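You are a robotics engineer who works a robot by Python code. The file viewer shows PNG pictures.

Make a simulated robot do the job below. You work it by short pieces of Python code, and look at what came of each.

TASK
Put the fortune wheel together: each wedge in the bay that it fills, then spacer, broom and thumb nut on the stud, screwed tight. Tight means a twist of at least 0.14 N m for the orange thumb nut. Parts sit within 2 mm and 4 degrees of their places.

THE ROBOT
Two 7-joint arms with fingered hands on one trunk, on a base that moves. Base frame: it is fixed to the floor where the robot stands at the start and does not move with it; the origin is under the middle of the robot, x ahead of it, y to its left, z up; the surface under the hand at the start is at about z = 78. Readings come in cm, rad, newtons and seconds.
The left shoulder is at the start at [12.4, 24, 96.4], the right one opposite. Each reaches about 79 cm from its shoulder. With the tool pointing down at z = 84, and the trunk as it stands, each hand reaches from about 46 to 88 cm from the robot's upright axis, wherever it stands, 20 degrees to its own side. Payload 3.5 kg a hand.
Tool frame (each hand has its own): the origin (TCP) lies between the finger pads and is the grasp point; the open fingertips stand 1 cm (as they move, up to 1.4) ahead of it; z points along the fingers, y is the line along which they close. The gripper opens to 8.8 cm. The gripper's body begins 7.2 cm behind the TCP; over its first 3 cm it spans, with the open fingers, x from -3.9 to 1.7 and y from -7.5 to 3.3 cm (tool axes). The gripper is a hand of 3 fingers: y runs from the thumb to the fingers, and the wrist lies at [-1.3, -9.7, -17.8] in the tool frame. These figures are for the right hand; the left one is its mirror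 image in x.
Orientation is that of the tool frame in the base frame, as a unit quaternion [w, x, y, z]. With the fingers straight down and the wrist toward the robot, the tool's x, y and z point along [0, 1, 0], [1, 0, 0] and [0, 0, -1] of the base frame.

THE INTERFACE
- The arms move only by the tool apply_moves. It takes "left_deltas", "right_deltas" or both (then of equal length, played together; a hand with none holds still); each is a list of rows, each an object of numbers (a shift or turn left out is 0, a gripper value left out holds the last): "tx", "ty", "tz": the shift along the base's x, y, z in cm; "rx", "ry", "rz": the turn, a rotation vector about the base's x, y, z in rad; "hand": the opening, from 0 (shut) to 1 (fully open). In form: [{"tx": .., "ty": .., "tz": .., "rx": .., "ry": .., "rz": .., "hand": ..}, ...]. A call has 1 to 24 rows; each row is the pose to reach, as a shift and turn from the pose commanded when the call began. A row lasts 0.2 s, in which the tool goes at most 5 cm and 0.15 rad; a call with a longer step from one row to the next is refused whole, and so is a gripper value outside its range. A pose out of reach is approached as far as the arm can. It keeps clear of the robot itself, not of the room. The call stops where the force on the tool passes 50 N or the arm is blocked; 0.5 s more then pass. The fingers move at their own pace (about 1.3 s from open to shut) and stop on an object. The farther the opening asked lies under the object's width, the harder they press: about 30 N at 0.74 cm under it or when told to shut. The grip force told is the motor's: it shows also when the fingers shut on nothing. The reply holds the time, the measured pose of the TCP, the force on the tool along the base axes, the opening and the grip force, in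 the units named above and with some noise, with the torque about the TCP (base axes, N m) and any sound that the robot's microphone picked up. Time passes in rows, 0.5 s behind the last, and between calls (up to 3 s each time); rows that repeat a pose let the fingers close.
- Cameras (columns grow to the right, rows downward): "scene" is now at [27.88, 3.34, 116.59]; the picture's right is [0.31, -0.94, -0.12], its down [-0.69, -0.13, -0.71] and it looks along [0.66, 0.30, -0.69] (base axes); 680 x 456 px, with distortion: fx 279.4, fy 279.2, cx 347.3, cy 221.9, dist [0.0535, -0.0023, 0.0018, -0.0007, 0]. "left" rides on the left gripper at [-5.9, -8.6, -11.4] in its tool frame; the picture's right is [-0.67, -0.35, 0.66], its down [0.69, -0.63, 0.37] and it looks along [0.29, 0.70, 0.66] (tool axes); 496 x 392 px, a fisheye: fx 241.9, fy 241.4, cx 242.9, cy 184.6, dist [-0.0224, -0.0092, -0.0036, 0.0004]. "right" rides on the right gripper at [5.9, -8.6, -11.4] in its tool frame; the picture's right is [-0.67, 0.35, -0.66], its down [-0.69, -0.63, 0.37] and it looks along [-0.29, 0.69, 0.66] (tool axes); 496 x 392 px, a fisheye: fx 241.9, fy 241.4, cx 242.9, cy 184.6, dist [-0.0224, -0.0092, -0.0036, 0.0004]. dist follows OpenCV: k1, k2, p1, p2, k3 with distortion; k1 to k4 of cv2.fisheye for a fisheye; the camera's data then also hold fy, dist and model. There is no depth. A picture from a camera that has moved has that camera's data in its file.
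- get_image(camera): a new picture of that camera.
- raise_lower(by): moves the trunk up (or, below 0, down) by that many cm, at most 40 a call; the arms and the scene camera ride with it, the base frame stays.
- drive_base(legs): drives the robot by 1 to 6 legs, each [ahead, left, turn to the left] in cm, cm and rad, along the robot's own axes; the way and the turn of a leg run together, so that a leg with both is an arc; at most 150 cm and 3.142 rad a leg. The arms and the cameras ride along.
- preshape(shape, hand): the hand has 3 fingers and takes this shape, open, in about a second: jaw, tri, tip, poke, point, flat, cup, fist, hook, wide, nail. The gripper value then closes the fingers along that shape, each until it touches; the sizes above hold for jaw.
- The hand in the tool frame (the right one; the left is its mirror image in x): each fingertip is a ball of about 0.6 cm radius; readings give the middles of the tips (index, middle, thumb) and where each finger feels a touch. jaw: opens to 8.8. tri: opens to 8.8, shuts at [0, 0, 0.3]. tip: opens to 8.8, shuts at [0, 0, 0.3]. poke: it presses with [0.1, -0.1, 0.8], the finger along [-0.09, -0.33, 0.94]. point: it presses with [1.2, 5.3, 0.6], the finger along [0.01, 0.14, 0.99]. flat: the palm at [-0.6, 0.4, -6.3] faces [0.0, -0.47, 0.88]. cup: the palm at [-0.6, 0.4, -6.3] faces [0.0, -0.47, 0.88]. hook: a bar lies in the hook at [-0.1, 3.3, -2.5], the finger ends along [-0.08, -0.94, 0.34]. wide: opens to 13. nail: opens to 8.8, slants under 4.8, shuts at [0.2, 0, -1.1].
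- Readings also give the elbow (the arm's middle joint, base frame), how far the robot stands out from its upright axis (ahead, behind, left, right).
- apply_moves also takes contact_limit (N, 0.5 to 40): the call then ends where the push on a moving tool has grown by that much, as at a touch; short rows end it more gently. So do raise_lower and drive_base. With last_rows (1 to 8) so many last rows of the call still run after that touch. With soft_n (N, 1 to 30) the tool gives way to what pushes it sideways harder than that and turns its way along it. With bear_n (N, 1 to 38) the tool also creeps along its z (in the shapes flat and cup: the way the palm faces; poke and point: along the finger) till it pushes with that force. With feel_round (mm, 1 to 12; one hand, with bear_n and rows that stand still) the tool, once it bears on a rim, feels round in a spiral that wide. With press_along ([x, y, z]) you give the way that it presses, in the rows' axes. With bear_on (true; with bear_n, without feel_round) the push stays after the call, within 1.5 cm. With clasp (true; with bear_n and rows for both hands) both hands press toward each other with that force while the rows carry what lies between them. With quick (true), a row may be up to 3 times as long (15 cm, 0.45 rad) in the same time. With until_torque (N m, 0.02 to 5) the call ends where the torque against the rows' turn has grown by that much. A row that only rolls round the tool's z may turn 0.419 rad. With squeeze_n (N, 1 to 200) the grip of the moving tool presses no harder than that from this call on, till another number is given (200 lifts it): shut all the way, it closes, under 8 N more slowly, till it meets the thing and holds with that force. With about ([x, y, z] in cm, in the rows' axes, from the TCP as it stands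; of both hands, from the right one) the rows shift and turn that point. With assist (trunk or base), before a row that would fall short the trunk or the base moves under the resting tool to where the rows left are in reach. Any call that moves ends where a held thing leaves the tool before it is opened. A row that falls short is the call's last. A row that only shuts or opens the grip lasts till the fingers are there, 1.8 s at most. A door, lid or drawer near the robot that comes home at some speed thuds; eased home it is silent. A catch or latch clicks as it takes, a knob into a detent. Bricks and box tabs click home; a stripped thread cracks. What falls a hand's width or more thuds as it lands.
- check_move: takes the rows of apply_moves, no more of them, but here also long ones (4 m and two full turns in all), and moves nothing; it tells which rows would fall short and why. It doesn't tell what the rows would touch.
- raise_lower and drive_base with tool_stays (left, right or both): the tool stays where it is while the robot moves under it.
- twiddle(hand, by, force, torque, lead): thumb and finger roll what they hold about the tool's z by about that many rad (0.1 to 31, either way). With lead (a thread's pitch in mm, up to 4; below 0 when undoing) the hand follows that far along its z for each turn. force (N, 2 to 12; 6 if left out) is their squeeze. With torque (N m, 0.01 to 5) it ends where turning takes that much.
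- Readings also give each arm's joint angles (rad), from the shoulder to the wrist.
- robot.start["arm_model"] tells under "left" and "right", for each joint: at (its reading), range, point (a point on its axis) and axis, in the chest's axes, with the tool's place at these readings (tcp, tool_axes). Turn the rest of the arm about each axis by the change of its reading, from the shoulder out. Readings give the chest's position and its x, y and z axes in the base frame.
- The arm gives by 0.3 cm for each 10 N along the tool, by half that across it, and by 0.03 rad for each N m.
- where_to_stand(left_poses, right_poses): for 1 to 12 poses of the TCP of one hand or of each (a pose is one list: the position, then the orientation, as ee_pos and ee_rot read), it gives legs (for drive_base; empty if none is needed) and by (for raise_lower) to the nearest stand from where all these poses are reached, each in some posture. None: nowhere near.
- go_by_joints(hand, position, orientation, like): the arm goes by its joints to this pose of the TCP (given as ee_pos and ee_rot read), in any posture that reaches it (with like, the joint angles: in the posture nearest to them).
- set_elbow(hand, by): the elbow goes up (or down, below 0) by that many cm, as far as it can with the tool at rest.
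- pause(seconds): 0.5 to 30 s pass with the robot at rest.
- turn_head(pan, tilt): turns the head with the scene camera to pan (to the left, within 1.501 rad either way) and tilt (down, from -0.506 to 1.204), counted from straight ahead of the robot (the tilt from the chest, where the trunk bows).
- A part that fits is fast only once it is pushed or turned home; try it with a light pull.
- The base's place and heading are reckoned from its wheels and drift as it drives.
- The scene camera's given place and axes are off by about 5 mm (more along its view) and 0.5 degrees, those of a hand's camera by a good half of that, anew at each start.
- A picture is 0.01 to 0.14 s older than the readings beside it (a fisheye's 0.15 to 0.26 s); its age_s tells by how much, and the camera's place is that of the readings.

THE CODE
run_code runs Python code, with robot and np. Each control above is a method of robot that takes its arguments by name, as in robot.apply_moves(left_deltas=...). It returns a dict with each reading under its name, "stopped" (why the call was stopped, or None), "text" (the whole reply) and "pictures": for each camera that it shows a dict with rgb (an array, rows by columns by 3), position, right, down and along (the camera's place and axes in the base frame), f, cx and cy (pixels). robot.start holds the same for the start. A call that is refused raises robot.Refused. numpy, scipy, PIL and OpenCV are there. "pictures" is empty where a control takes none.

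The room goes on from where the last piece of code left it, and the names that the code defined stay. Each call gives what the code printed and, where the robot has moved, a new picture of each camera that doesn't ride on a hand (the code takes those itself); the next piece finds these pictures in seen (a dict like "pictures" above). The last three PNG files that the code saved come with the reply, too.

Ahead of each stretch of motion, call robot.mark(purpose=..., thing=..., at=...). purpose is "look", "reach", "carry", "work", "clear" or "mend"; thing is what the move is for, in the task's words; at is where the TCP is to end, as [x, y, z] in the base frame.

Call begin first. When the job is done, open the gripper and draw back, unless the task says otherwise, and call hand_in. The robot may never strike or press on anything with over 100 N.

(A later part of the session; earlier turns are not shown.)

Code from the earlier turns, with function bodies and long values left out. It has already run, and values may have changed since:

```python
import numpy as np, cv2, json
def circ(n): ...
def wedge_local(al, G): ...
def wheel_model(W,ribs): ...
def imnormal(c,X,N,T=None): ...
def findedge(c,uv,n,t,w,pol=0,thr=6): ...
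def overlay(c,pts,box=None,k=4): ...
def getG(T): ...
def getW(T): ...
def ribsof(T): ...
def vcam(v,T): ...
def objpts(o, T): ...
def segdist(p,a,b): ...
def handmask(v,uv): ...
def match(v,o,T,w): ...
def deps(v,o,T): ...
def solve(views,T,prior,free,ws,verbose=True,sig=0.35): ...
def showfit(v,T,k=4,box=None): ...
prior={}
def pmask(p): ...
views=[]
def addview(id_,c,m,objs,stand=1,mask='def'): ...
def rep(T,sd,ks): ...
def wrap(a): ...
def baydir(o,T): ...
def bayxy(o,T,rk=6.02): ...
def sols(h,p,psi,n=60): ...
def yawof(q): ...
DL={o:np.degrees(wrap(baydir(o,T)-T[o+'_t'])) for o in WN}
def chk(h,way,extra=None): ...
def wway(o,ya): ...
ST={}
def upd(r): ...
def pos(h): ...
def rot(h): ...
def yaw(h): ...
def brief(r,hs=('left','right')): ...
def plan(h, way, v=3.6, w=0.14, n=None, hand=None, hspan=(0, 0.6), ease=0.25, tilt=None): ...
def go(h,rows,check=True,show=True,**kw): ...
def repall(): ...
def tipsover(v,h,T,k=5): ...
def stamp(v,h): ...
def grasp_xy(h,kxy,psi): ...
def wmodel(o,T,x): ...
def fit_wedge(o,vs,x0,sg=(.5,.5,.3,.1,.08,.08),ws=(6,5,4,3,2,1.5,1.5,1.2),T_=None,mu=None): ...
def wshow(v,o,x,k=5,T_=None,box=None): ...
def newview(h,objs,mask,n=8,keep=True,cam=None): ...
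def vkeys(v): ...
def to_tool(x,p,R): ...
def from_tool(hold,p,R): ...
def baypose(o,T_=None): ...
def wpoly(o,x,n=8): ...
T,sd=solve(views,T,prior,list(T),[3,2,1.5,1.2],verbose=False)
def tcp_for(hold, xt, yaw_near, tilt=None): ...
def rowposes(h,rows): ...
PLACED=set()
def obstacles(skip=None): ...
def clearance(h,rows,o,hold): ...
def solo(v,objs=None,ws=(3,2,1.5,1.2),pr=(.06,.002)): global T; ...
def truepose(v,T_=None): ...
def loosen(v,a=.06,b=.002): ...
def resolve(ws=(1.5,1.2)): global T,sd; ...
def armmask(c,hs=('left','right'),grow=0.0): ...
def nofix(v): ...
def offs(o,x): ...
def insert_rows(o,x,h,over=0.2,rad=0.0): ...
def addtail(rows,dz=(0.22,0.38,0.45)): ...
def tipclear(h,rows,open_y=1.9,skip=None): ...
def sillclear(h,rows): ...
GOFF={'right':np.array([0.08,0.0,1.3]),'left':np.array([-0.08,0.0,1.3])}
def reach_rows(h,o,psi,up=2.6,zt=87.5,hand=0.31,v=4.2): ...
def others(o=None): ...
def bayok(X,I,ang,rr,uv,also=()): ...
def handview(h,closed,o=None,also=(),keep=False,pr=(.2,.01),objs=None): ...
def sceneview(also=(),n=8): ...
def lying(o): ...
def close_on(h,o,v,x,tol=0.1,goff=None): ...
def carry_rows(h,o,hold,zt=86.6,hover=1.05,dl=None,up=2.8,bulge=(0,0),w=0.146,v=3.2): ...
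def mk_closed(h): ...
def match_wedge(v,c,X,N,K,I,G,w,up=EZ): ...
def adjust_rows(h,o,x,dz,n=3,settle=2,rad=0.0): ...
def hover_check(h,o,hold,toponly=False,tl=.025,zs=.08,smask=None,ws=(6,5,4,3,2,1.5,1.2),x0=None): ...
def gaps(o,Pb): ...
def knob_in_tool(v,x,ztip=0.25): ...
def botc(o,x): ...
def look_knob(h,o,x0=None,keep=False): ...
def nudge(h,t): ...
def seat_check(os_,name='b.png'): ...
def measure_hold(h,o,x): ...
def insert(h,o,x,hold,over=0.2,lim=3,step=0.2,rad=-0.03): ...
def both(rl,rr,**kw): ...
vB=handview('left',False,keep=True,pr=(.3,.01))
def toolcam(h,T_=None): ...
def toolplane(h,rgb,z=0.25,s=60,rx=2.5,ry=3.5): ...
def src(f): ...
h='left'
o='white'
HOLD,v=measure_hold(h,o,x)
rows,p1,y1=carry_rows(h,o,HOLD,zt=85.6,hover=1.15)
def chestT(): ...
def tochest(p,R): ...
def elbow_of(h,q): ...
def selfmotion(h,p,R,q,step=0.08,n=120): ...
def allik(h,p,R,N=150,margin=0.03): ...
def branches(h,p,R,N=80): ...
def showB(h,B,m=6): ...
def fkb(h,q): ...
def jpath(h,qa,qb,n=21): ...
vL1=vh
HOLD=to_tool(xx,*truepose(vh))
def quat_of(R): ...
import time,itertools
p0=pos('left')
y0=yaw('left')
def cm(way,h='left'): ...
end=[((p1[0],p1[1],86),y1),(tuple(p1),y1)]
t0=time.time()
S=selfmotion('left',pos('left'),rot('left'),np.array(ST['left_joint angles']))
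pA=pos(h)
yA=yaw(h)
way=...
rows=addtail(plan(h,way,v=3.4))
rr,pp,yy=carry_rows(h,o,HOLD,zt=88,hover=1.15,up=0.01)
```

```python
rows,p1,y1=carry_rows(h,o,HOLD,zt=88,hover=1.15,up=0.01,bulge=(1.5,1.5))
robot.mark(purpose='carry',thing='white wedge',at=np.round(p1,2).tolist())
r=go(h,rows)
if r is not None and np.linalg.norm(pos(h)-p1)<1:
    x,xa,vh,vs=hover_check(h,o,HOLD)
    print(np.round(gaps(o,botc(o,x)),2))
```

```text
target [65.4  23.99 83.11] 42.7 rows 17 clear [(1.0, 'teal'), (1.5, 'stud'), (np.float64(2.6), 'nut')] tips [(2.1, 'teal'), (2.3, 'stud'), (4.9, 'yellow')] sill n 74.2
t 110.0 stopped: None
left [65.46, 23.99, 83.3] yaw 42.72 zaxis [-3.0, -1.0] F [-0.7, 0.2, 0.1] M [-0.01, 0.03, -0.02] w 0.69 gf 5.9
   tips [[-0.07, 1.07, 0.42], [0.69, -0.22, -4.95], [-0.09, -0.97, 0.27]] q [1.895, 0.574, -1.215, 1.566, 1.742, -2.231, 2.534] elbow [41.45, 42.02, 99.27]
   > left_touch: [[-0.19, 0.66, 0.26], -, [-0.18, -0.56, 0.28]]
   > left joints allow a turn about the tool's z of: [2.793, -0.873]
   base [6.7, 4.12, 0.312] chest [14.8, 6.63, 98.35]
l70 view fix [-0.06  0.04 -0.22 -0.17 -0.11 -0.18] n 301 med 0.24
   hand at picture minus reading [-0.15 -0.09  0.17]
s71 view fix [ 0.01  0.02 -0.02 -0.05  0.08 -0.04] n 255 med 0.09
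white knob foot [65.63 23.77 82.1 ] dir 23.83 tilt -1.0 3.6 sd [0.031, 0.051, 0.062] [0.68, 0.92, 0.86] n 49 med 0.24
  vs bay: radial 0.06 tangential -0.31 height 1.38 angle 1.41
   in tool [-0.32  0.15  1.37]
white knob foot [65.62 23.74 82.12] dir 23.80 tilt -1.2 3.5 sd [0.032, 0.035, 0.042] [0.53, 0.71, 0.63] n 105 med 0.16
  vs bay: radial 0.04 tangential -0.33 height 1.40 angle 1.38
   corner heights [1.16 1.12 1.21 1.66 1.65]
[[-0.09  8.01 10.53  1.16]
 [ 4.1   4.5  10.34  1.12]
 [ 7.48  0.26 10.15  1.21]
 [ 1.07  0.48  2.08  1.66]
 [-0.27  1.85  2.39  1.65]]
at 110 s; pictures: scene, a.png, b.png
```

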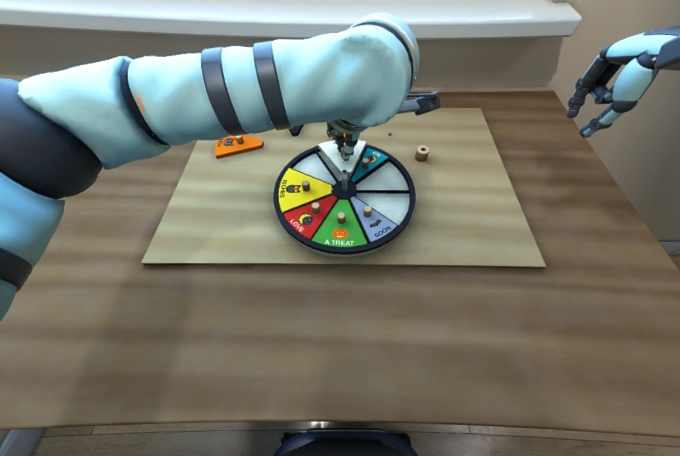

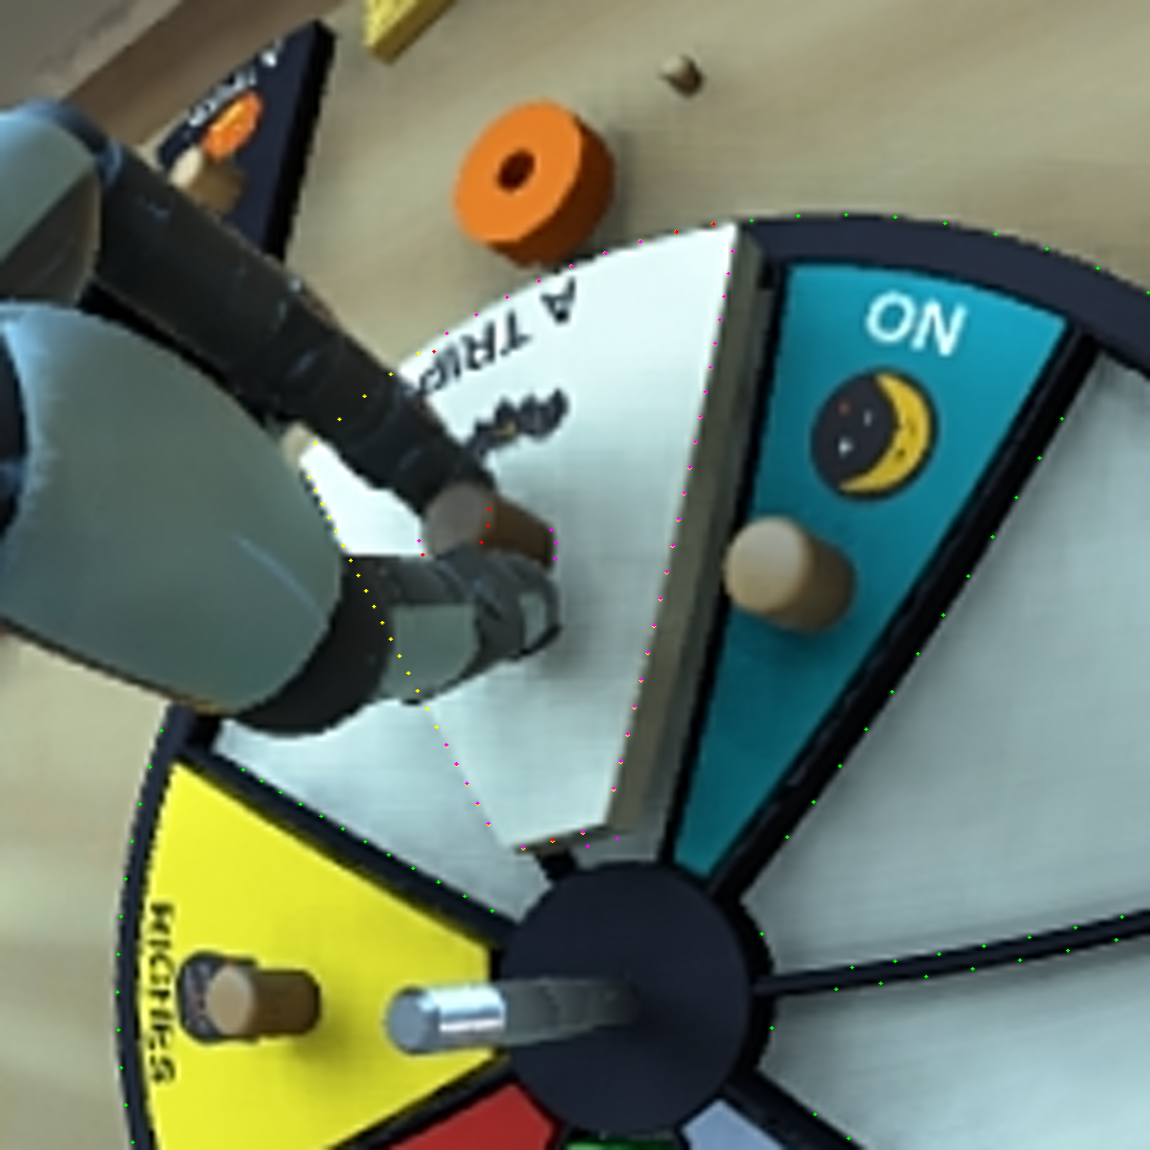

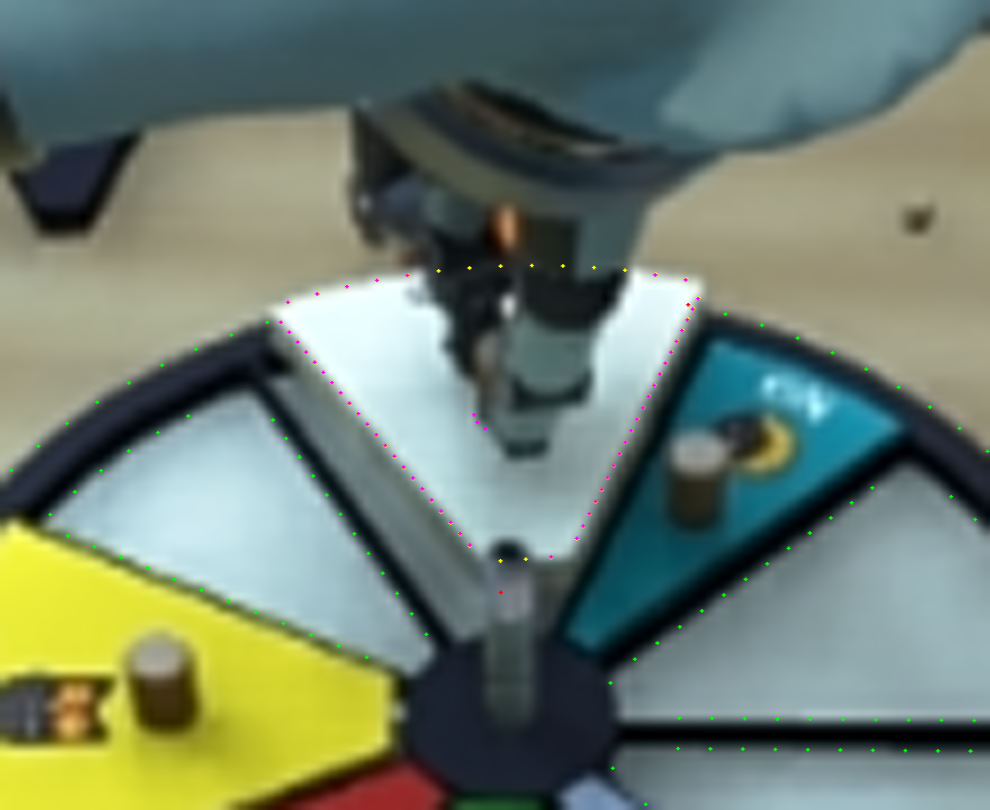

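```python
print([v_['id'] for v_ in views])
print('before',np.round([T['left%d'%i] for i in range(6)],4))
for v_ in (vL1,vh):
    if not any(v_ is w for w in views): views.append(v_)
print({k:prior[k] for k in vkeys(vh)+vkeys(vB)+['left%d'%i for i in range(6)] if k in prior})
Told=dict(T)
resolve()
print('after',np.round([T['left%d'%i] for i in range(6)],4))
print({k:round(float(T[k]-Told[k]),3) for k in T if not k.startswith('v') and abs(T[k]-Told[k])>0.01})
for v_ in views:
    if v_['id'][0]=='l': print(v_['id'],np.round([T[k]*(1 if i<3 else 100) for i,k in enumerate(vkeys(v_))],2))
```

```text
['1scene', '1left', '1right', '0scene', '0left', '0right', 'S1', 'S2', 'g1', 'gB', 'gC', 'r6', 'r18', 'r40', 'r47', 'r55', 'l65']
before [ 0.19 -0.   -0.23  0.    0.01 -0.01]
{'vl70_0': (0, 0.03), 'vl70_1': (0, 0.03), 'vl70_2': (0, 0.03), 'vl70_3': (0, 0.0012), 'vl70_4': (0, 0.0012), 'vl70_5': (0, 0.0012), 'vl65_0': (0, 0.08), 'vl65_1': (0, 0.08), 'vl65_2': (0, 0.08), 'vl65_3': (0, 0.002), 'vl65_4': (0, 0.002), 'vl65_5': (0, 0.002), 'left0': (0, 0.24), 'left1': (0, 0.24), 'left2': (0, 0.36), 'left3': (0, 0.0042), 'left4': (0, 0.0042), 'left5': (0, 0.0042)}
after [ 0.18  0.01 -0.33  0.    0.   -0.01]
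{'Ro': 0.028, 'ri': 0.015, 'rk': 0.021, 'zb': -0.045, 'w_x': 0.028, 'w_y': 0.068, 'w_Rin': 0.018, 'w_Rout': 0.023, 'zf': -0.038, 's0y': 0.012, 'b_x': 0.034, 'b_y': 0.083, 'b_a': 0.034, 'b_b': 0.061, 'nut_x': 0.052, 'nut_y': 0.07, 'spacer_x': 0.041, 'spacer_y': 0.041, 'white_x': 0.025, 'white_y': 0.109, 'orange_x': 0.057, 'orange_y': 0.123, 'purple_x': 0.077, 'purple_y': 0.128, 'black_x': 0.084, 'black_y': 0.105, 'yellow_x': 0.061, 'yellow_y': 0.042, 'teal_x': 0.055, 'teal_y': 0.026, 'lblue_x': 0.043, 'lblue_y': 0.029, 'green_x': 0.03, 'green_y': 0.031, 'red_x': 0.014, 'red_y': 0.032, 'scene0': -0.028, 'scene2': -0.025, 'left0': -0.012, 'left2': -0.099, 'right0': -0.02, 'right1': -0.026}
l65 [ 0.03  0.1   0.16 -0.14  0.02  0.09]
l69 [ 0.06 -0.03 -0.    0.23  0.26 -0.01]
l70 [-0.04  0.02 -0.05 -0.08 -0.09 -0.05]
at 110 s; pictures: none, as the robot has not moved
```

```python
x,xa,vh,vs=hover_check(h,o,HOLD,tl=0.04)
print(np.round(gaps(o,botc(o,x)),2))
HOLD=to_tool(x,*truepose(vh));print(HOLD)
```

```text
l72 view fix [-0.05  0.02 -0.07 -0.08 -0.08 -0.15] n 299 med 0.21
   hand at picture minus reading [-0.07 -0.    0.08]
s73 view fix [ 0.01  0.02 -0.03 -0.03  0.07 -0.02] n 256 med 0.09
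white knob foot [65.69 23.86 82.04] dir 24.19 tilt -0.4 4.2 sd [0.022, 0.051, 0.063] [0.69, 1.01, 0.84] n 49 med 0.14
  vs bay: radial 0.10 tangential -0.30 height 1.36 angle 1.81
   in tool [-0.3   0.13  1.33]
white knob foot [65.69 23.84 82.06] dir 24.04 tilt -0.7 4.1 sd [0.022, 0.033, 0.038] [0.51, 0.77, 0.58] n 112 med 0.16
  vs bay: radial 0.09 tangential -0.32 height 1.37 angle 1.66
   corner heights [1.05 1.07 1.21 1.66 1.63]
[[-0.03  8.   10.58  1.06]
 [ 4.16  4.48 10.38  1.07]
 [ 7.54  0.23 10.2   1.21]
 [ 1.09  0.49  2.11  1.66]
 [-0.25  1.86  2.43  1.64]]
(array([-0.31,  0.12,  1.32]), array([[-0.32,  0.95, -0.04],
       [ 0.94,  0.32,  0.06],
       [ 0.07, -0.02, -1.  ]]))
at 110 s; pictures: a.png, b.png
```

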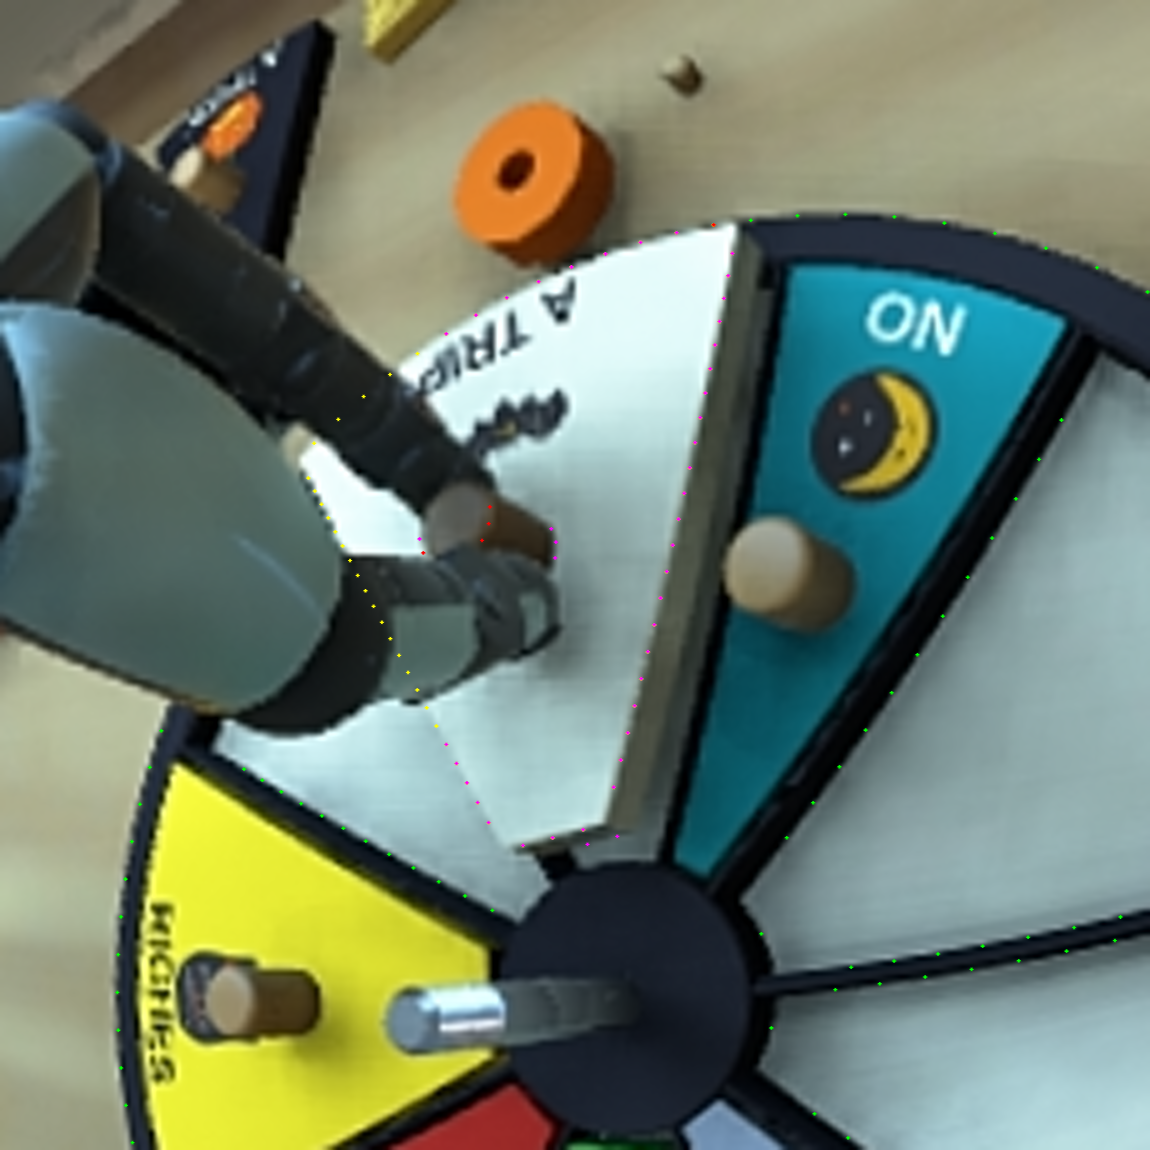

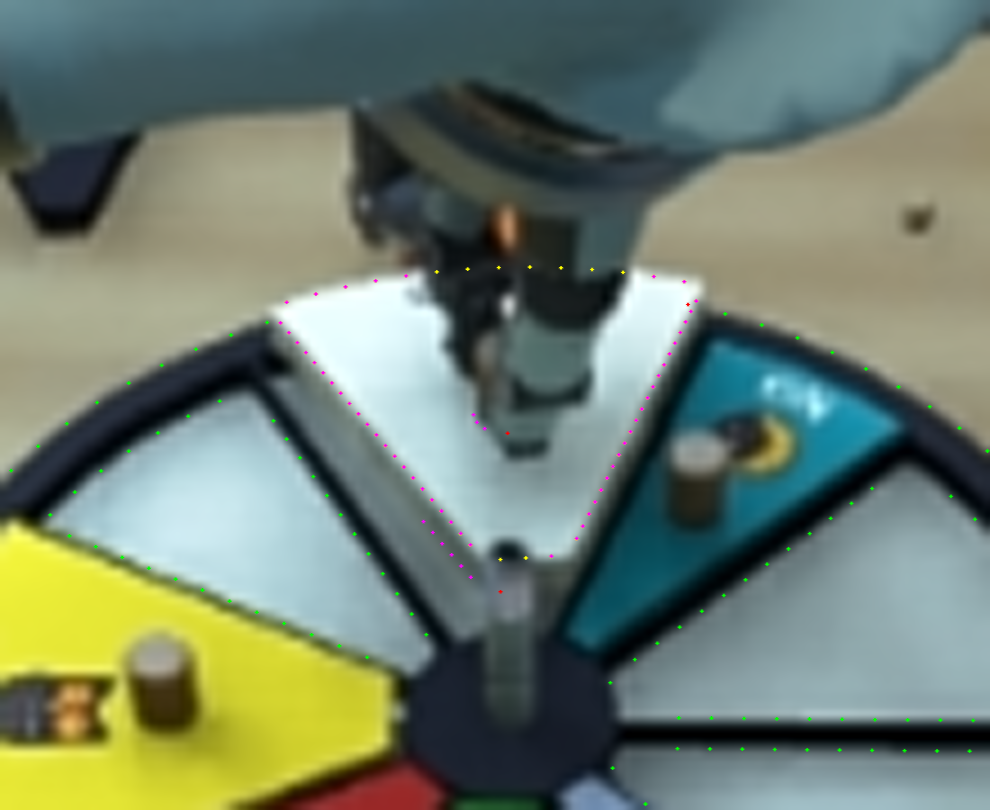

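```python
robot.mark(purpose='carry',thing='white wedge',at=np.round(pos(h)-[0.1,-0.3,1.4],2).tolist())
out=insert(h,o,x,HOLD,rad=0.0)
```

```text
t 112.8 stopped: stopped in row 10 (left hand): the force on the tool changed by as much as was asked; the commanded pose now lies on the row's line, as far along as the tool got
left [65.11, 24.27, 81.84] yaw 40.82 zaxis [-4.0, 2.0] F [-0.5, 0.1, -0.6] M [-0.01, -0.01, 0.0] w 0.68 gf 6.1
   tips [[-0.13, 0.95, 0.49], [0.69, -0.22, -4.95], [-0.09, -0.97, 0.27]] q [1.845, 0.581, -1.196, 1.599, 1.691, -2.218, 2.501] elbow [41.11, 42.71, 98.02]
   > left_touch: [[-0.21, 0.65, 0.4], -, [-0.15, -0.57, 0.28]]
   > left joints allow a turn about the tool's z of: [2.793, -0.873]
   > stopped in row 10 (left hand): the force on the tool changed by as much as was asked; the commanded pose now lies on the row's line, as far along as the tool got
   base [6.7, 4.12, 0.312] chest [14.77, 6.63, 98.36]
went down 1.46 of 1.37
l74 view fix [-0.02  0.03  0.03 -0.05 -0.02 -0.03] n 289 med 0.20
   hand at picture minus reading [-0.03  0.03 -0.02]
s75 view fix [ 0.01  0.01 -0.03 -0.03  0.07 -0.03] n 247 med 0.10
white knob foot [65.49 24.11 80.65] dir 23.06 tilt 1.0 1.2 sd [0.043, 0.051, 0.065] [0.82, 1.03, 1.2] n 46 med 0.17
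  vs bay: radial 0.02 tangential 0.01 height -0.04 angle 0.68
   in tool [-0.41  0.19  1.18]
white knob foot [65.46 24.1  80.64] dir 22.52 tilt 0.5 0.3 sd [0.033, 0.038, 0.046] [0.57, 0.79, 0.72] n 100 med 0.21
  vs bay: radial -0.02 tangential 0.02 height -0.05 angle 0.14
   corner heights [-0.09 -0.05 -0.01 -0.03 -0.05]
[[ 0.11  7.73 10.34 -0.09]
 [ 4.33  4.27 10.34 -0.05]
 [ 7.78  0.04 10.35 -0.01]
 [ 1.46  0.07  2.18 -0.03]
 [ 0.1   1.43  2.17 -0.05]]
at 113 s; pictures: scene, a.png, b.png
```

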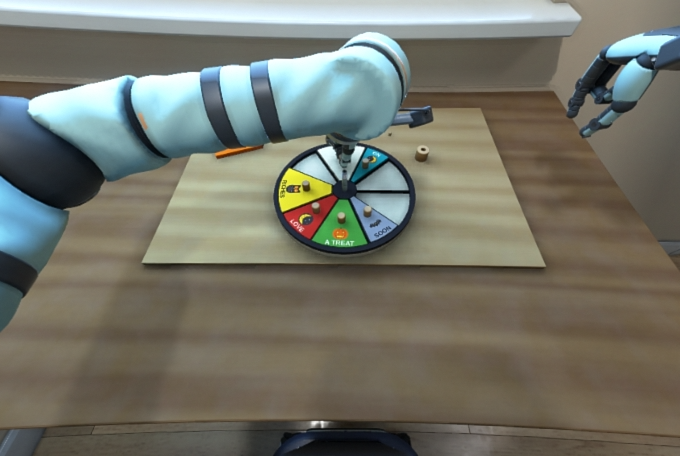

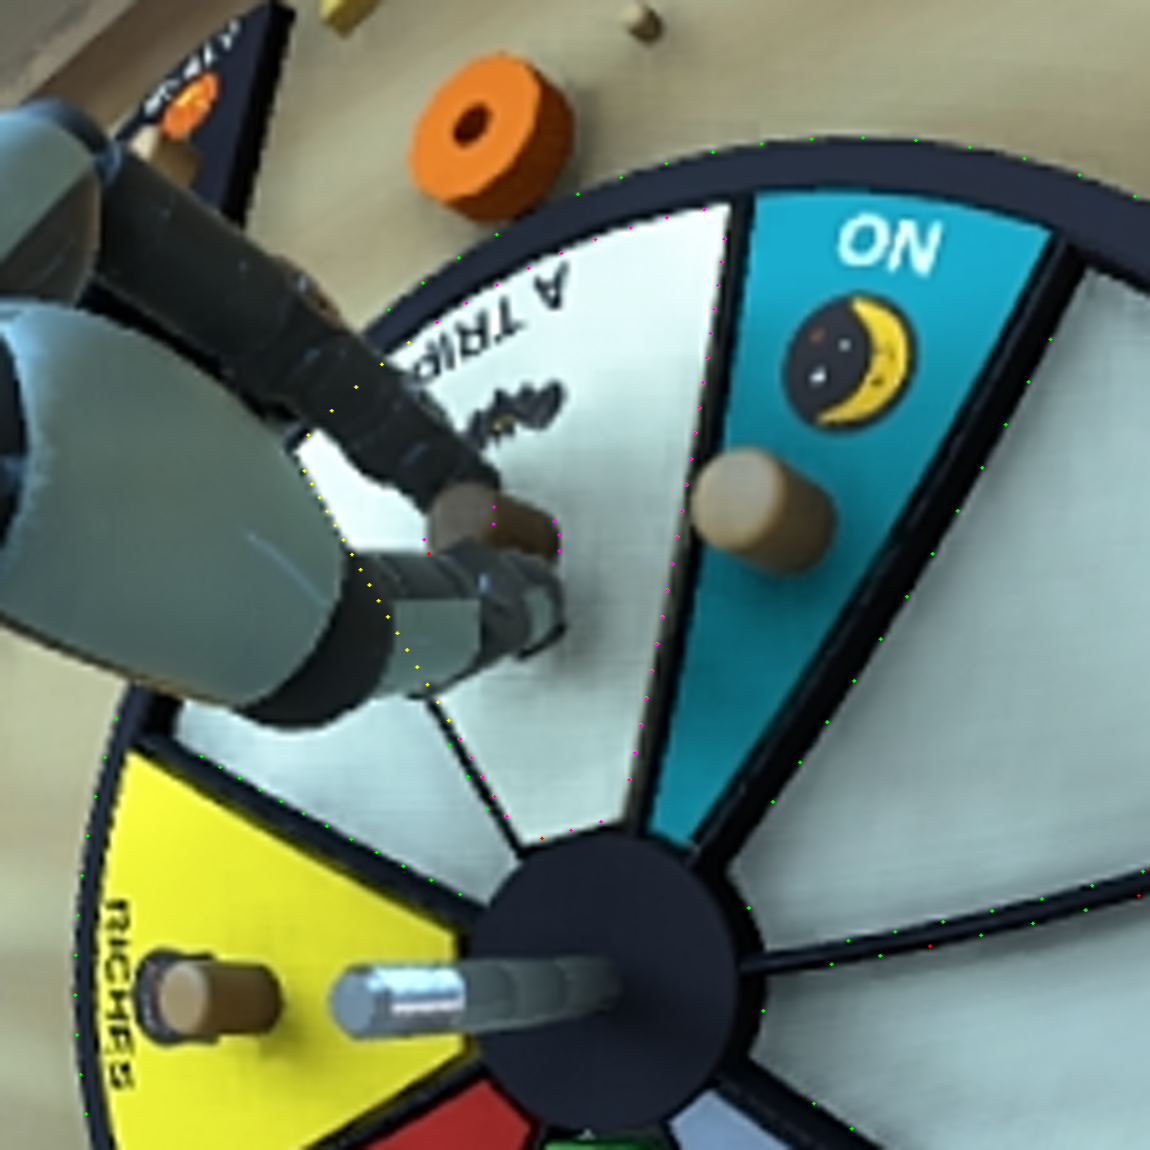

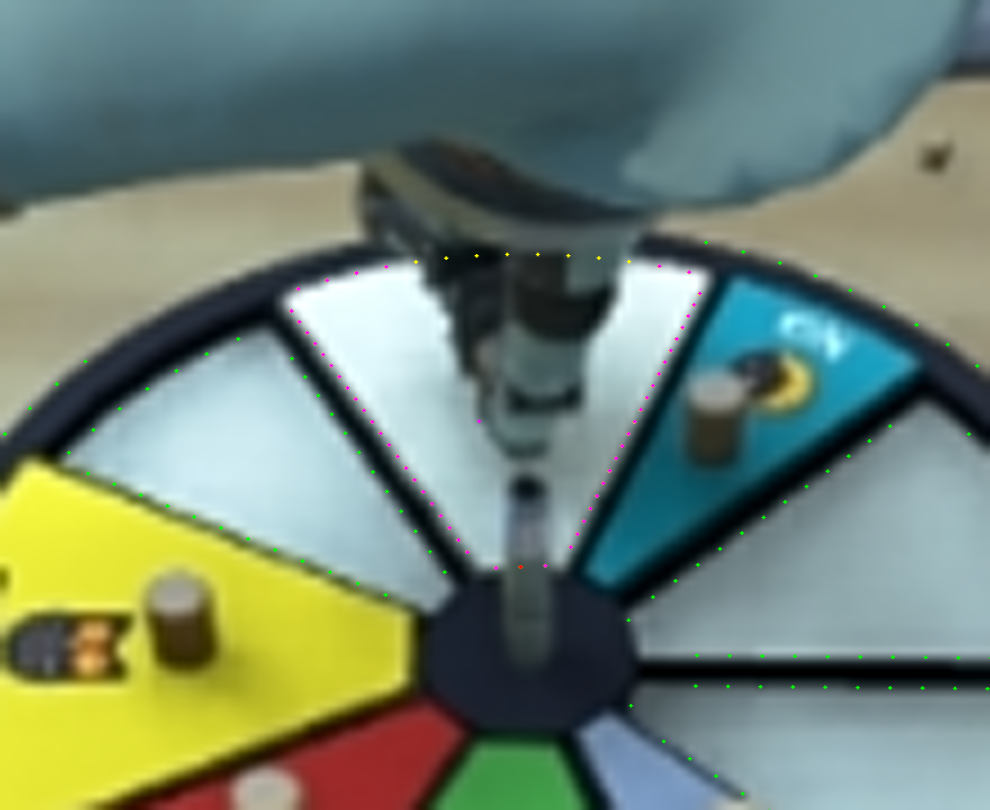

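```python
def chain(o,ya,zt=87):
    a=[T[o+'_x'],T[o+'_y']];b=list(baypose(o)[:2]);yb=ya+DL[o]
    return [(a+[zt],ya),(a+[80.7],ya),(a+[85],ya),([(a[0]+b[0])/2,(a[1]+b[1])/2,88],(ya+yb)/2),(b+[86],yb),(b+[81.8],yb),(b+[87],yb)]
up0=[(pos('left')+[0,0,5],yaw('left'))]
print({k:round(v,1) for k,v in DL.items()})
for ya in (24,34,44,54,64):
    print('black',ya,cm(up0+chain('black',ya))[:170])
for ya in (-52,-42,-32,-22):
    print('black45+purple',ya,cm(up0+chain('black',45)+chain('purple',ya))[:170])
for ya in (75,85,95,105):
    print('orange',ya,cm(up0+chain('orange',ya))[:170])
```

```text
{'white': np.float64(46.4), 'orange': np.float64(-158.0), 'purple': np.float64(136.8), 'black': np.float64(-116.2), 'yellow': np.float64(-3.9), 'teal': np.float64(34.1), 'lblue': np.float64(125.3), 'green': np.float64(-93.0), 'red': np.float64(-140.2)}
black 24 every row is in reach
black 34 every row is in reach
black 44 every row is in reach
black 54 every row is in reach
black 64 every row is in reach
black45+purple -52 left hand would fall short: row 9, 10, 11 (row 9: the arm is stretched; short by 1.8 cm and 0.017 rad; another posture of the arm reaches the last pose; with assist the r
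black45+purple -42 every row is in reach
black45+purple -32 left hand would fall short: row 15 (row 15: joint 5, 7 at its end (1 is at the shoulder); short by 1.9 cm and 0.017 rad; another posture of the arm reaches the last pose;
black45+purple -22 left hand would fall short: row 13, 14, 15 (row 13: joint 5, 7 at its end (1 is at the shoulder); short by 1.7 cm and 0.175 rad; another posture of the arm reaches the la
orange 75 every row is in reach
orange 85 every row is in reach
orange 95 every row is in reach
orange 105 every row is in reach
at 113 s; pictures: scene
```

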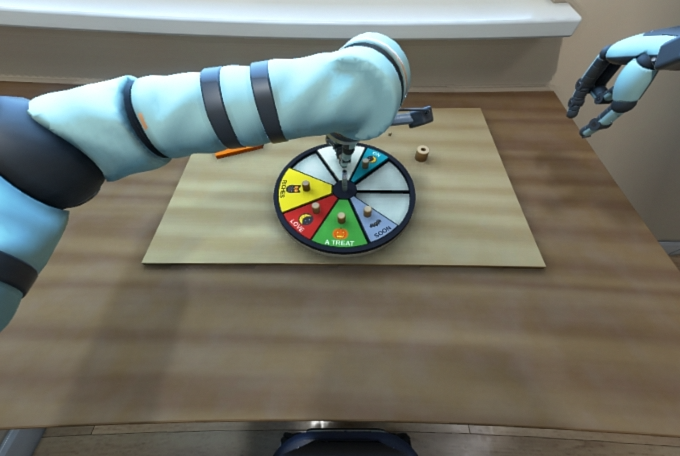

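```python
for v_ in (v,vL1):
    solo(v_,pr=(0.2,0.01))
    xa=from_tool((np.array([-0.12,0.1,1.25]),HOLD[1]),*truepose(v_));xa[4:]=0
    xx=fit_wedge('white',[v_],xa,sg=(0.15,0.15,0.08,0.08,0.03,0.03));print(v_['id'],to_tool(xx,*truepose(v_))[0],v_['tips'])
GOFF['left']=np.array([-0.05,0.05,1.22])
PLACED.add('white')
o='black'
rows,g=reach_rows(h,o,36,up=2.4,zt=86.5,hand=0.27)
for rw in rows: print({k:round(v,2) for k,v in rw.items()})
print(robot.check_move(left_deltas=rows)['text'])
```

```text
l68 view fix [ 0.06  0.14 -0.08  0.   -0.03  0.07] n 305 med 0.18
white knob foot [52.12 40.   79.51] dir -25.42 tilt -0.7 0.2 sd [0.041, 0.035, 0.054] [0.72, 1.1, 0.7] n 68 med 0.17
l68 [-0.1   0.14  1.23] [[0.04, 1.05, 0.29], [0.68, -0.28, -4.28], [-0.05, -1.0, 0.14]]
l69 view fix [ 0.17  0.02  0.03  0.42  0.04 -0.15] n 488 med 0.15
white knob foot [52.28 40.03 87.82] dir -25.61 tilt 0.2 0.8 sd [0.042, 0.034, 0.057] [0.72, 1.13, 0.66] n 68 med 0.16
l69 [0.01 0.02 1.2 ] [[0.0, 1.04, 0.4], [0.67, -0.33, -4.88], [-0.05, -1.0, 0.14]]
grasp [74.65 37.24 80.71] rows 11 tips [(0.5, 'black'), (0.6, 'white'), (1.2, 'stud')] sill n 87.1
{'tx': 0.0, 'ty': 0.0, 'tz': 1.34, 'rx': -0.0, 'ry': -0.0, 'rz': 0.0, 'hand': 0.27}
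{'tx': 0.69, 'ty': 0.94, 'tz': 3.4, 'rx': -0.0, 'ry': -0.0, 'rz': -0.0, 'hand': 0.27}
{'tx': 2.99, 'ty': 4.06, 'tz': 4.39, 'rx': -0.0, 'ry': -0.0, 'rz': -0.03, 'hand': 0.27}
{'tx': 5.35, 'ty': 7.28, 'tz': 4.62, 'rx': -0.0, 'ry': -0.0, 'rz': -0.05, 'hand': 0.27}
{'tx': 7.68, 'ty': 10.44, 'tz': 3.84, 'rx': -0.0, 'ry': -0.0, 'rz': -0.08, 'hand': 0.27}
{'tx': 9.21, 'ty': 12.53, 'tz': 2.26, 'rx': -0.0, 'ry': -0.0, 'rz': -0.08, 'hand': 0.27}
{'tx': 9.54, 'ty': 12.97, 'tz': 0.35, 'rx': -0.0, 'ry': -0.0, 'rz': -0.08, 'hand': 0.27}
{'tx': 9.54, 'ty': 12.97, 'tz': -0.68, 'rx': -0.0, 'ry': -0.0, 'rz': -0.08, 'hand': 0.27}
{'tx': 9.54, 'ty': 12.97, 'tz': -0.96, 'rx': -0.0, 'ry': -0.0, 'rz': -0.08, 'hand': 0.27}
{'tx': 9.54, 'ty': 12.97, 'tz': -1.09, 'rx': -0.0, 'ry': -0.0, 'rz': -0.08, 'hand': 0.27}
{'tx': 9.54, 'ty': 12.97, 'tz': -1.13, 'rx': -0.0, 'ry': -0.0, 'rz': -0.08, 'hand': 0.27}
every row is in reach
left fingertips at the last pose, as now bent (base frame): [[75.5, 37.6, 80.3], [74.2, 37.6, 85.6], [74.0, 36.5, 80.4]]
at 113 s; pictures: scene
```

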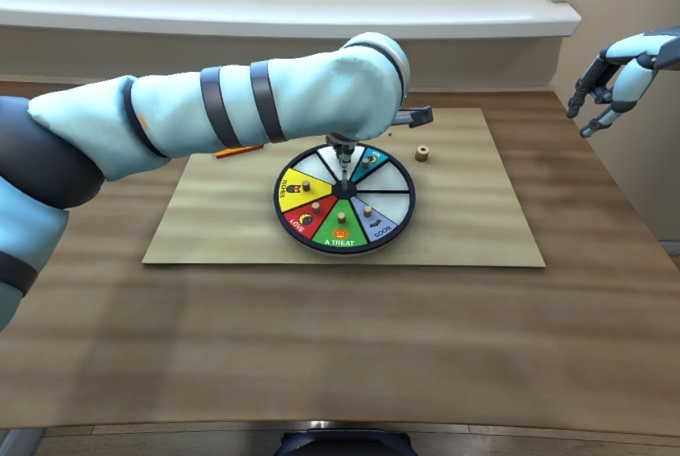

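```python
def release(h,thing,hand=0.27):
    robot.mark(purpose='clear',thing=thing,at=pos(h).round(2).tolist())
    r=go(h,[dict(hand=hand)],show=False)
    t=[l for l in r['text'].split('\n') if h+'_touch' in l]
    print('opened',r[h+'_grip_width'],r[h+'_fingertips'],t,r['stopped'])
    return r[h+'_grip_width']>1.8 and not t
ok=release(h,'white wedge')
if ok:
    GOFF['left']=np.array([0.02,0.05,1.4])
    rows,g=reach_rows(h,o,36,up=2.4,zt=86.5,hand=0.27)
    GOFF['left']=np.array([0.02,0.05,1.22])
    robot.mark(purpose='reach',thing='black wedge',at=np.round(g,2).tolist())
    r=go(h,rows)
    v,x,t=look_knob(h,o)
```

```text
opened 2.87 [[0.03, 2.04, 0.3], [0.7, -0.25, -3.99], [-0.13, -2.09, 0.21]] ['left_touch: [[-0.3, 2.17, 0.98], -, -]'] None
at 114 s; pictures: scene
```

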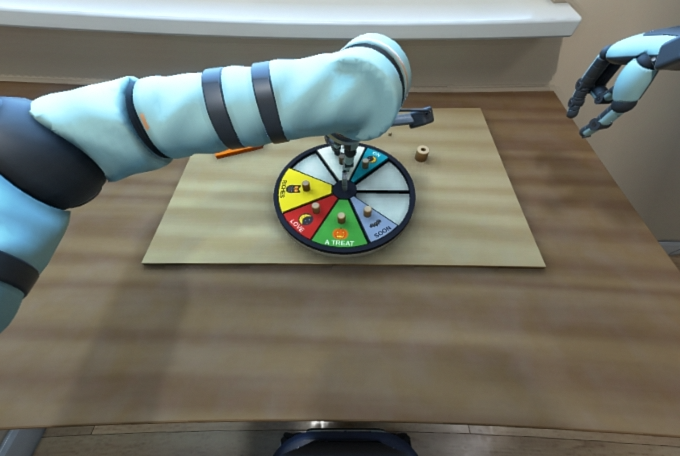

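```python
GOFF['left']=np.array([0.02,0.05,1.4])
rows,g=reach_rows(h,o,36,up=2.4,zt=86.5,hand=0.27)
GOFF['left']=np.array([0.02,0.05,1.22])
robot.mark(purpose='reach',thing='black wedge',at=np.round(g,2).tolist())
r=go(h,rows)
v,x,t=look_knob(h,o)
```

```text
grasp [74.69 37.18 80.89] rows 11 tips [(0.5, 'black'), (0.7, 'white'), (1.4, 'stud')] sill n 87.1
t 117.0 stopped: None
left [74.78, 37.18, 80.8] yaw 36.15 zaxis [-4.0, -3.0] F [-0.6, -0.3, 0.7] M [0.02, -0.01, 0.04] w 2.39 gf 0.1
   tips [[0.04, 1.76, 0.31], [0.7, -0.25, -3.99], [-0.11, -1.79, 0.18]] q [1.738, 0.62, -1.021, 1.14, 1.326, -1.749, 1.705] elbow [39.79, 44.73, 95.68]
   > left joints allow a turn about the tool's z of: [1.571, -0.698]
   base [6.7, 4.12, 0.312] chest [14.81, 6.65, 98.37]
l76 view fix [ 0.03 -0.04  0.07 -0.18 -0.12 -0.04] n 260 med 0.20
   hand at picture minus reading [ 0.04  0.03 -0.05]
black knob foot [74.71 37.23 79.49] dir 23.77 tilt 0.0 0.0 sd [0.03, 0.019, 0.019] [0.37, 0.11, 0.11] n 48 med 0.23
   knob in tool [ 0.07 -0.07  1.27] want [0.02 0.05 1.22]
at 117 s; pictures: scene, a.png
```

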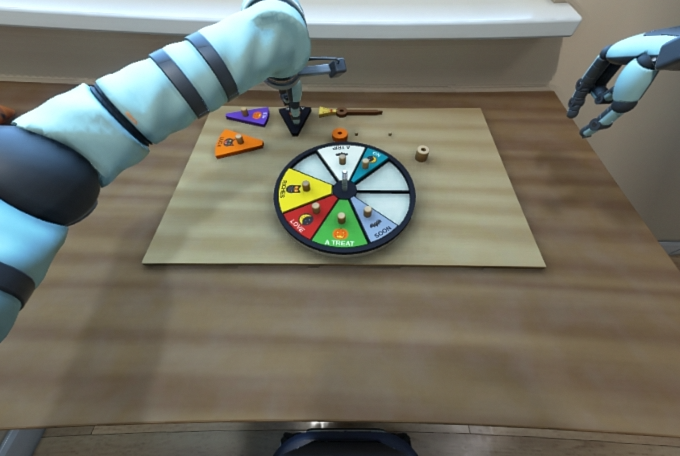

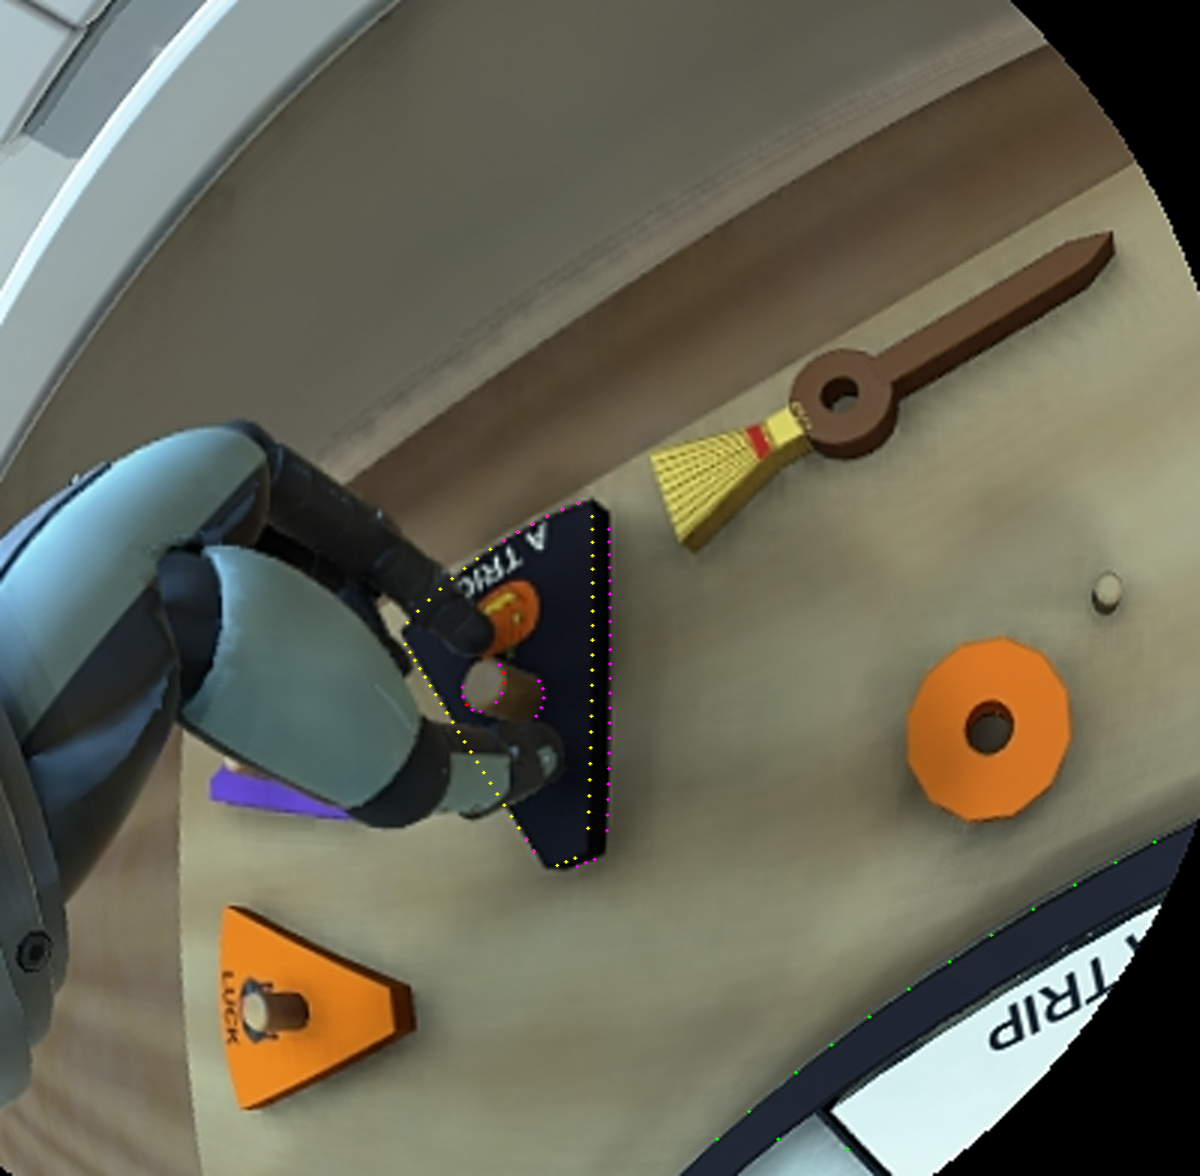

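```python
vBr1=v
robot.mark(purpose='reach',thing='black wedge',at=pos(h).round(2).tolist())
r=go(h,[dict(hand=0.0)],squeeze_n=6)
HOLD,v=measure_hold(h,o,x)
vBr2=v
rows,p1,y1=carry_rows(h,o,HOLD,zt=88.3,hover=1.15)
print(robot.check_move(left_deltas=rows)['text'])
```

```text
t 119.1 stopped: None
left [74.48, 37.33, 80.87] yaw 36.15 zaxis [-4.0, -3.0] F [-0.5, 0.7, 1.1] M [0.03, -0.01, -0.01] w 0.68 gf 6.0
   tips [[-0.12, 0.78, 0.38], [0.62, -0.32, -4.87], [0.03, -1.22, 0.22]] q [1.735, 0.627, -1.021, 1.148, 1.328, -1.752, 1.707] elbow [40.03, 44.89, 95.63]
   > left_mean force: [0.08, -0.1, -0.06]
   > left_touch: [[0.05, 0.42, 0.41], -, [0.0, -0.69, 0.21]]
   > right_mean force: [0.21, 0.1, -0.1]
   > left joints allow a turn about the tool's z of: [1.571, -0.698]
   base [6.7, 4.12, 0.312] chest [14.81, 6.66, 98.37]
l77 view fix [ 0.14 -0.12  0.13 -0.1  -0.2  -0.18] n 217 med 0.16
   hand at picture minus reading [ 0.16 -0.03 -0.12]
black knob foot [74.58 37.14 79.48] dir 23.15 tilt -0.0 0.1 sd [0.026, 0.02, 0.019] [0.37, 0.23, 0.22] n 47 med 0.17
in tool [-0.09 -0.15  1.27]
target [59.81 15.69 83.1 ] -79.2 rows 22 clear [(0.2, 'stud'), (1.2, 'lblue'), (3.3, 'teal')] tips [(2.1, 'lblue'), (2.2, 'stud'), (4.7, 'green')] sill n 87.0
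every row is in reach
left fingertips at the last pose, as now bent (base frame): [[60.0, 14.8, 82.7], [60.6, 16.0, 87.9], [59.7, 16.8, 82.9]]
at 119 s; pictures: scene, a.png
```

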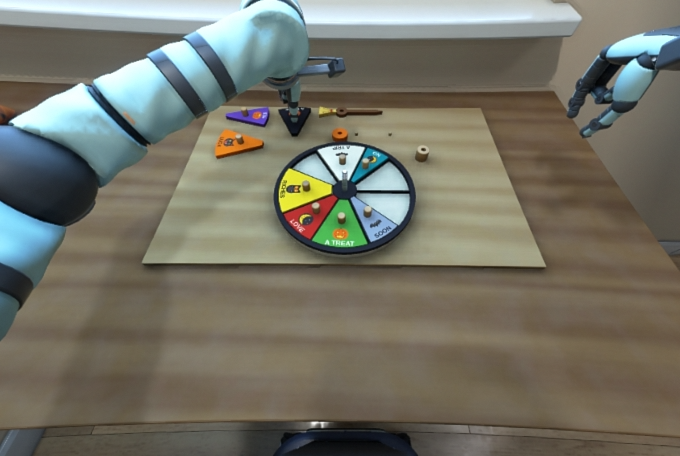

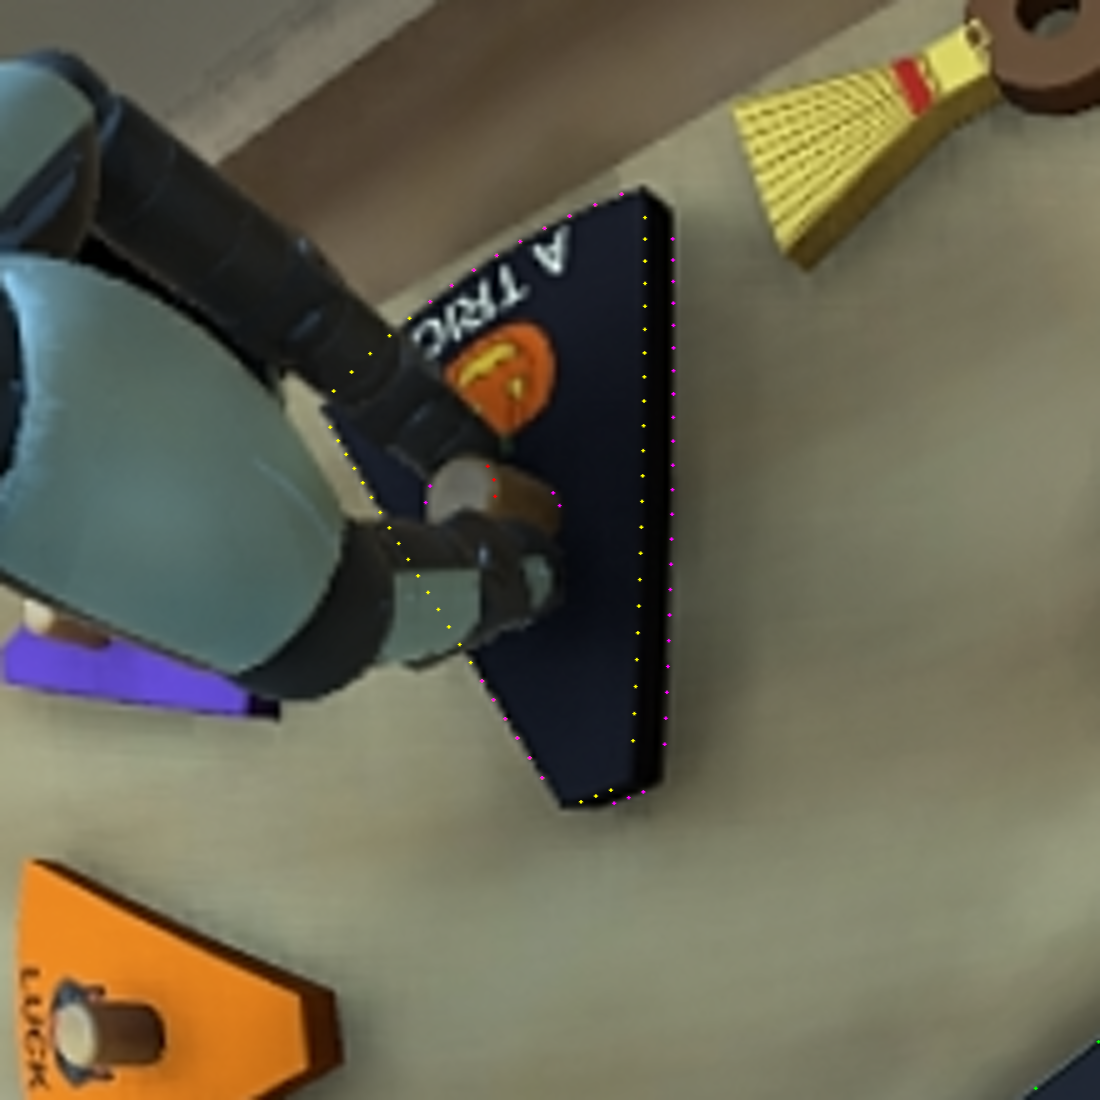

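```python
for zt,b in [(87,(3,-3)),(86.5,(4,-4)),(88.3,(2,-2)),(87.5,(3.5,-3.5))]:
    print(zt,b);rows,p1,y1=carry_rows(h,o,HOLD,zt=zt,hover=1.15,bulge=b)
    print(robot.check_move(left_deltas=rows)['text'][:100])
```

```text
87 (3, -3)
target [59.81 15.69 83.1 ] -79.2 rows 22 clear [(1.2, 'lblue'), (1.3, 'stud'), (np.float64(2.2), 'teal')] tips [(2.1, 'lblue'), (2.3, 'stud'), (3.4, 'teal')] sill n 87.0
every row is in reach
left fingertips at the last pose, as now bent (base frame): [[60.0, 14.8, 82.7
86.5 (4, -4)
target [59.81 15.69 83.1 ] -79.2 rows 22 clear [(1.2, 'lblue'), (1.5, 'stud'), (np.float64(1.7), 'teal')] tips [(2.1, 'lblue'), (2.3, 'stud'), (3.0, 'teal')] sill n 87.0
every row is in reach
left fingertips at the last pose, as now bent (base frame): [[60.0, 14.8, 82.7
88.3 (2, -2)
target [59.81 15.69 83.1 ] -79.2 rows 22 clear [(0.9, 'stud'), (1.2, 'lblue'), (3.0, 'teal')] tips [(2.1, 'lblue'), (2.3, 'stud'), (4.7, 'green')] sill n 87.0
every row is in reach
left fingertips at the last pose, as now bent (base frame): [[60.0, 14.8, 82.7
87.5 (3.5, -3.5)
target [59.81 15.69 83.1 ] -79.2 rows 22 clear [(1.2, 'lblue'), (1.4, 'stud'), (2.5, 'teal')] tips [(2.1, 'lblue'), (2.3, 'stud'), (3.9, 'teal')] sill n 87.0
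every row is in reach
left fingertips at the last pose, as now bent (base frame): [[60.0, 14.8, 82.7
at 119 s; pictures: scene
```

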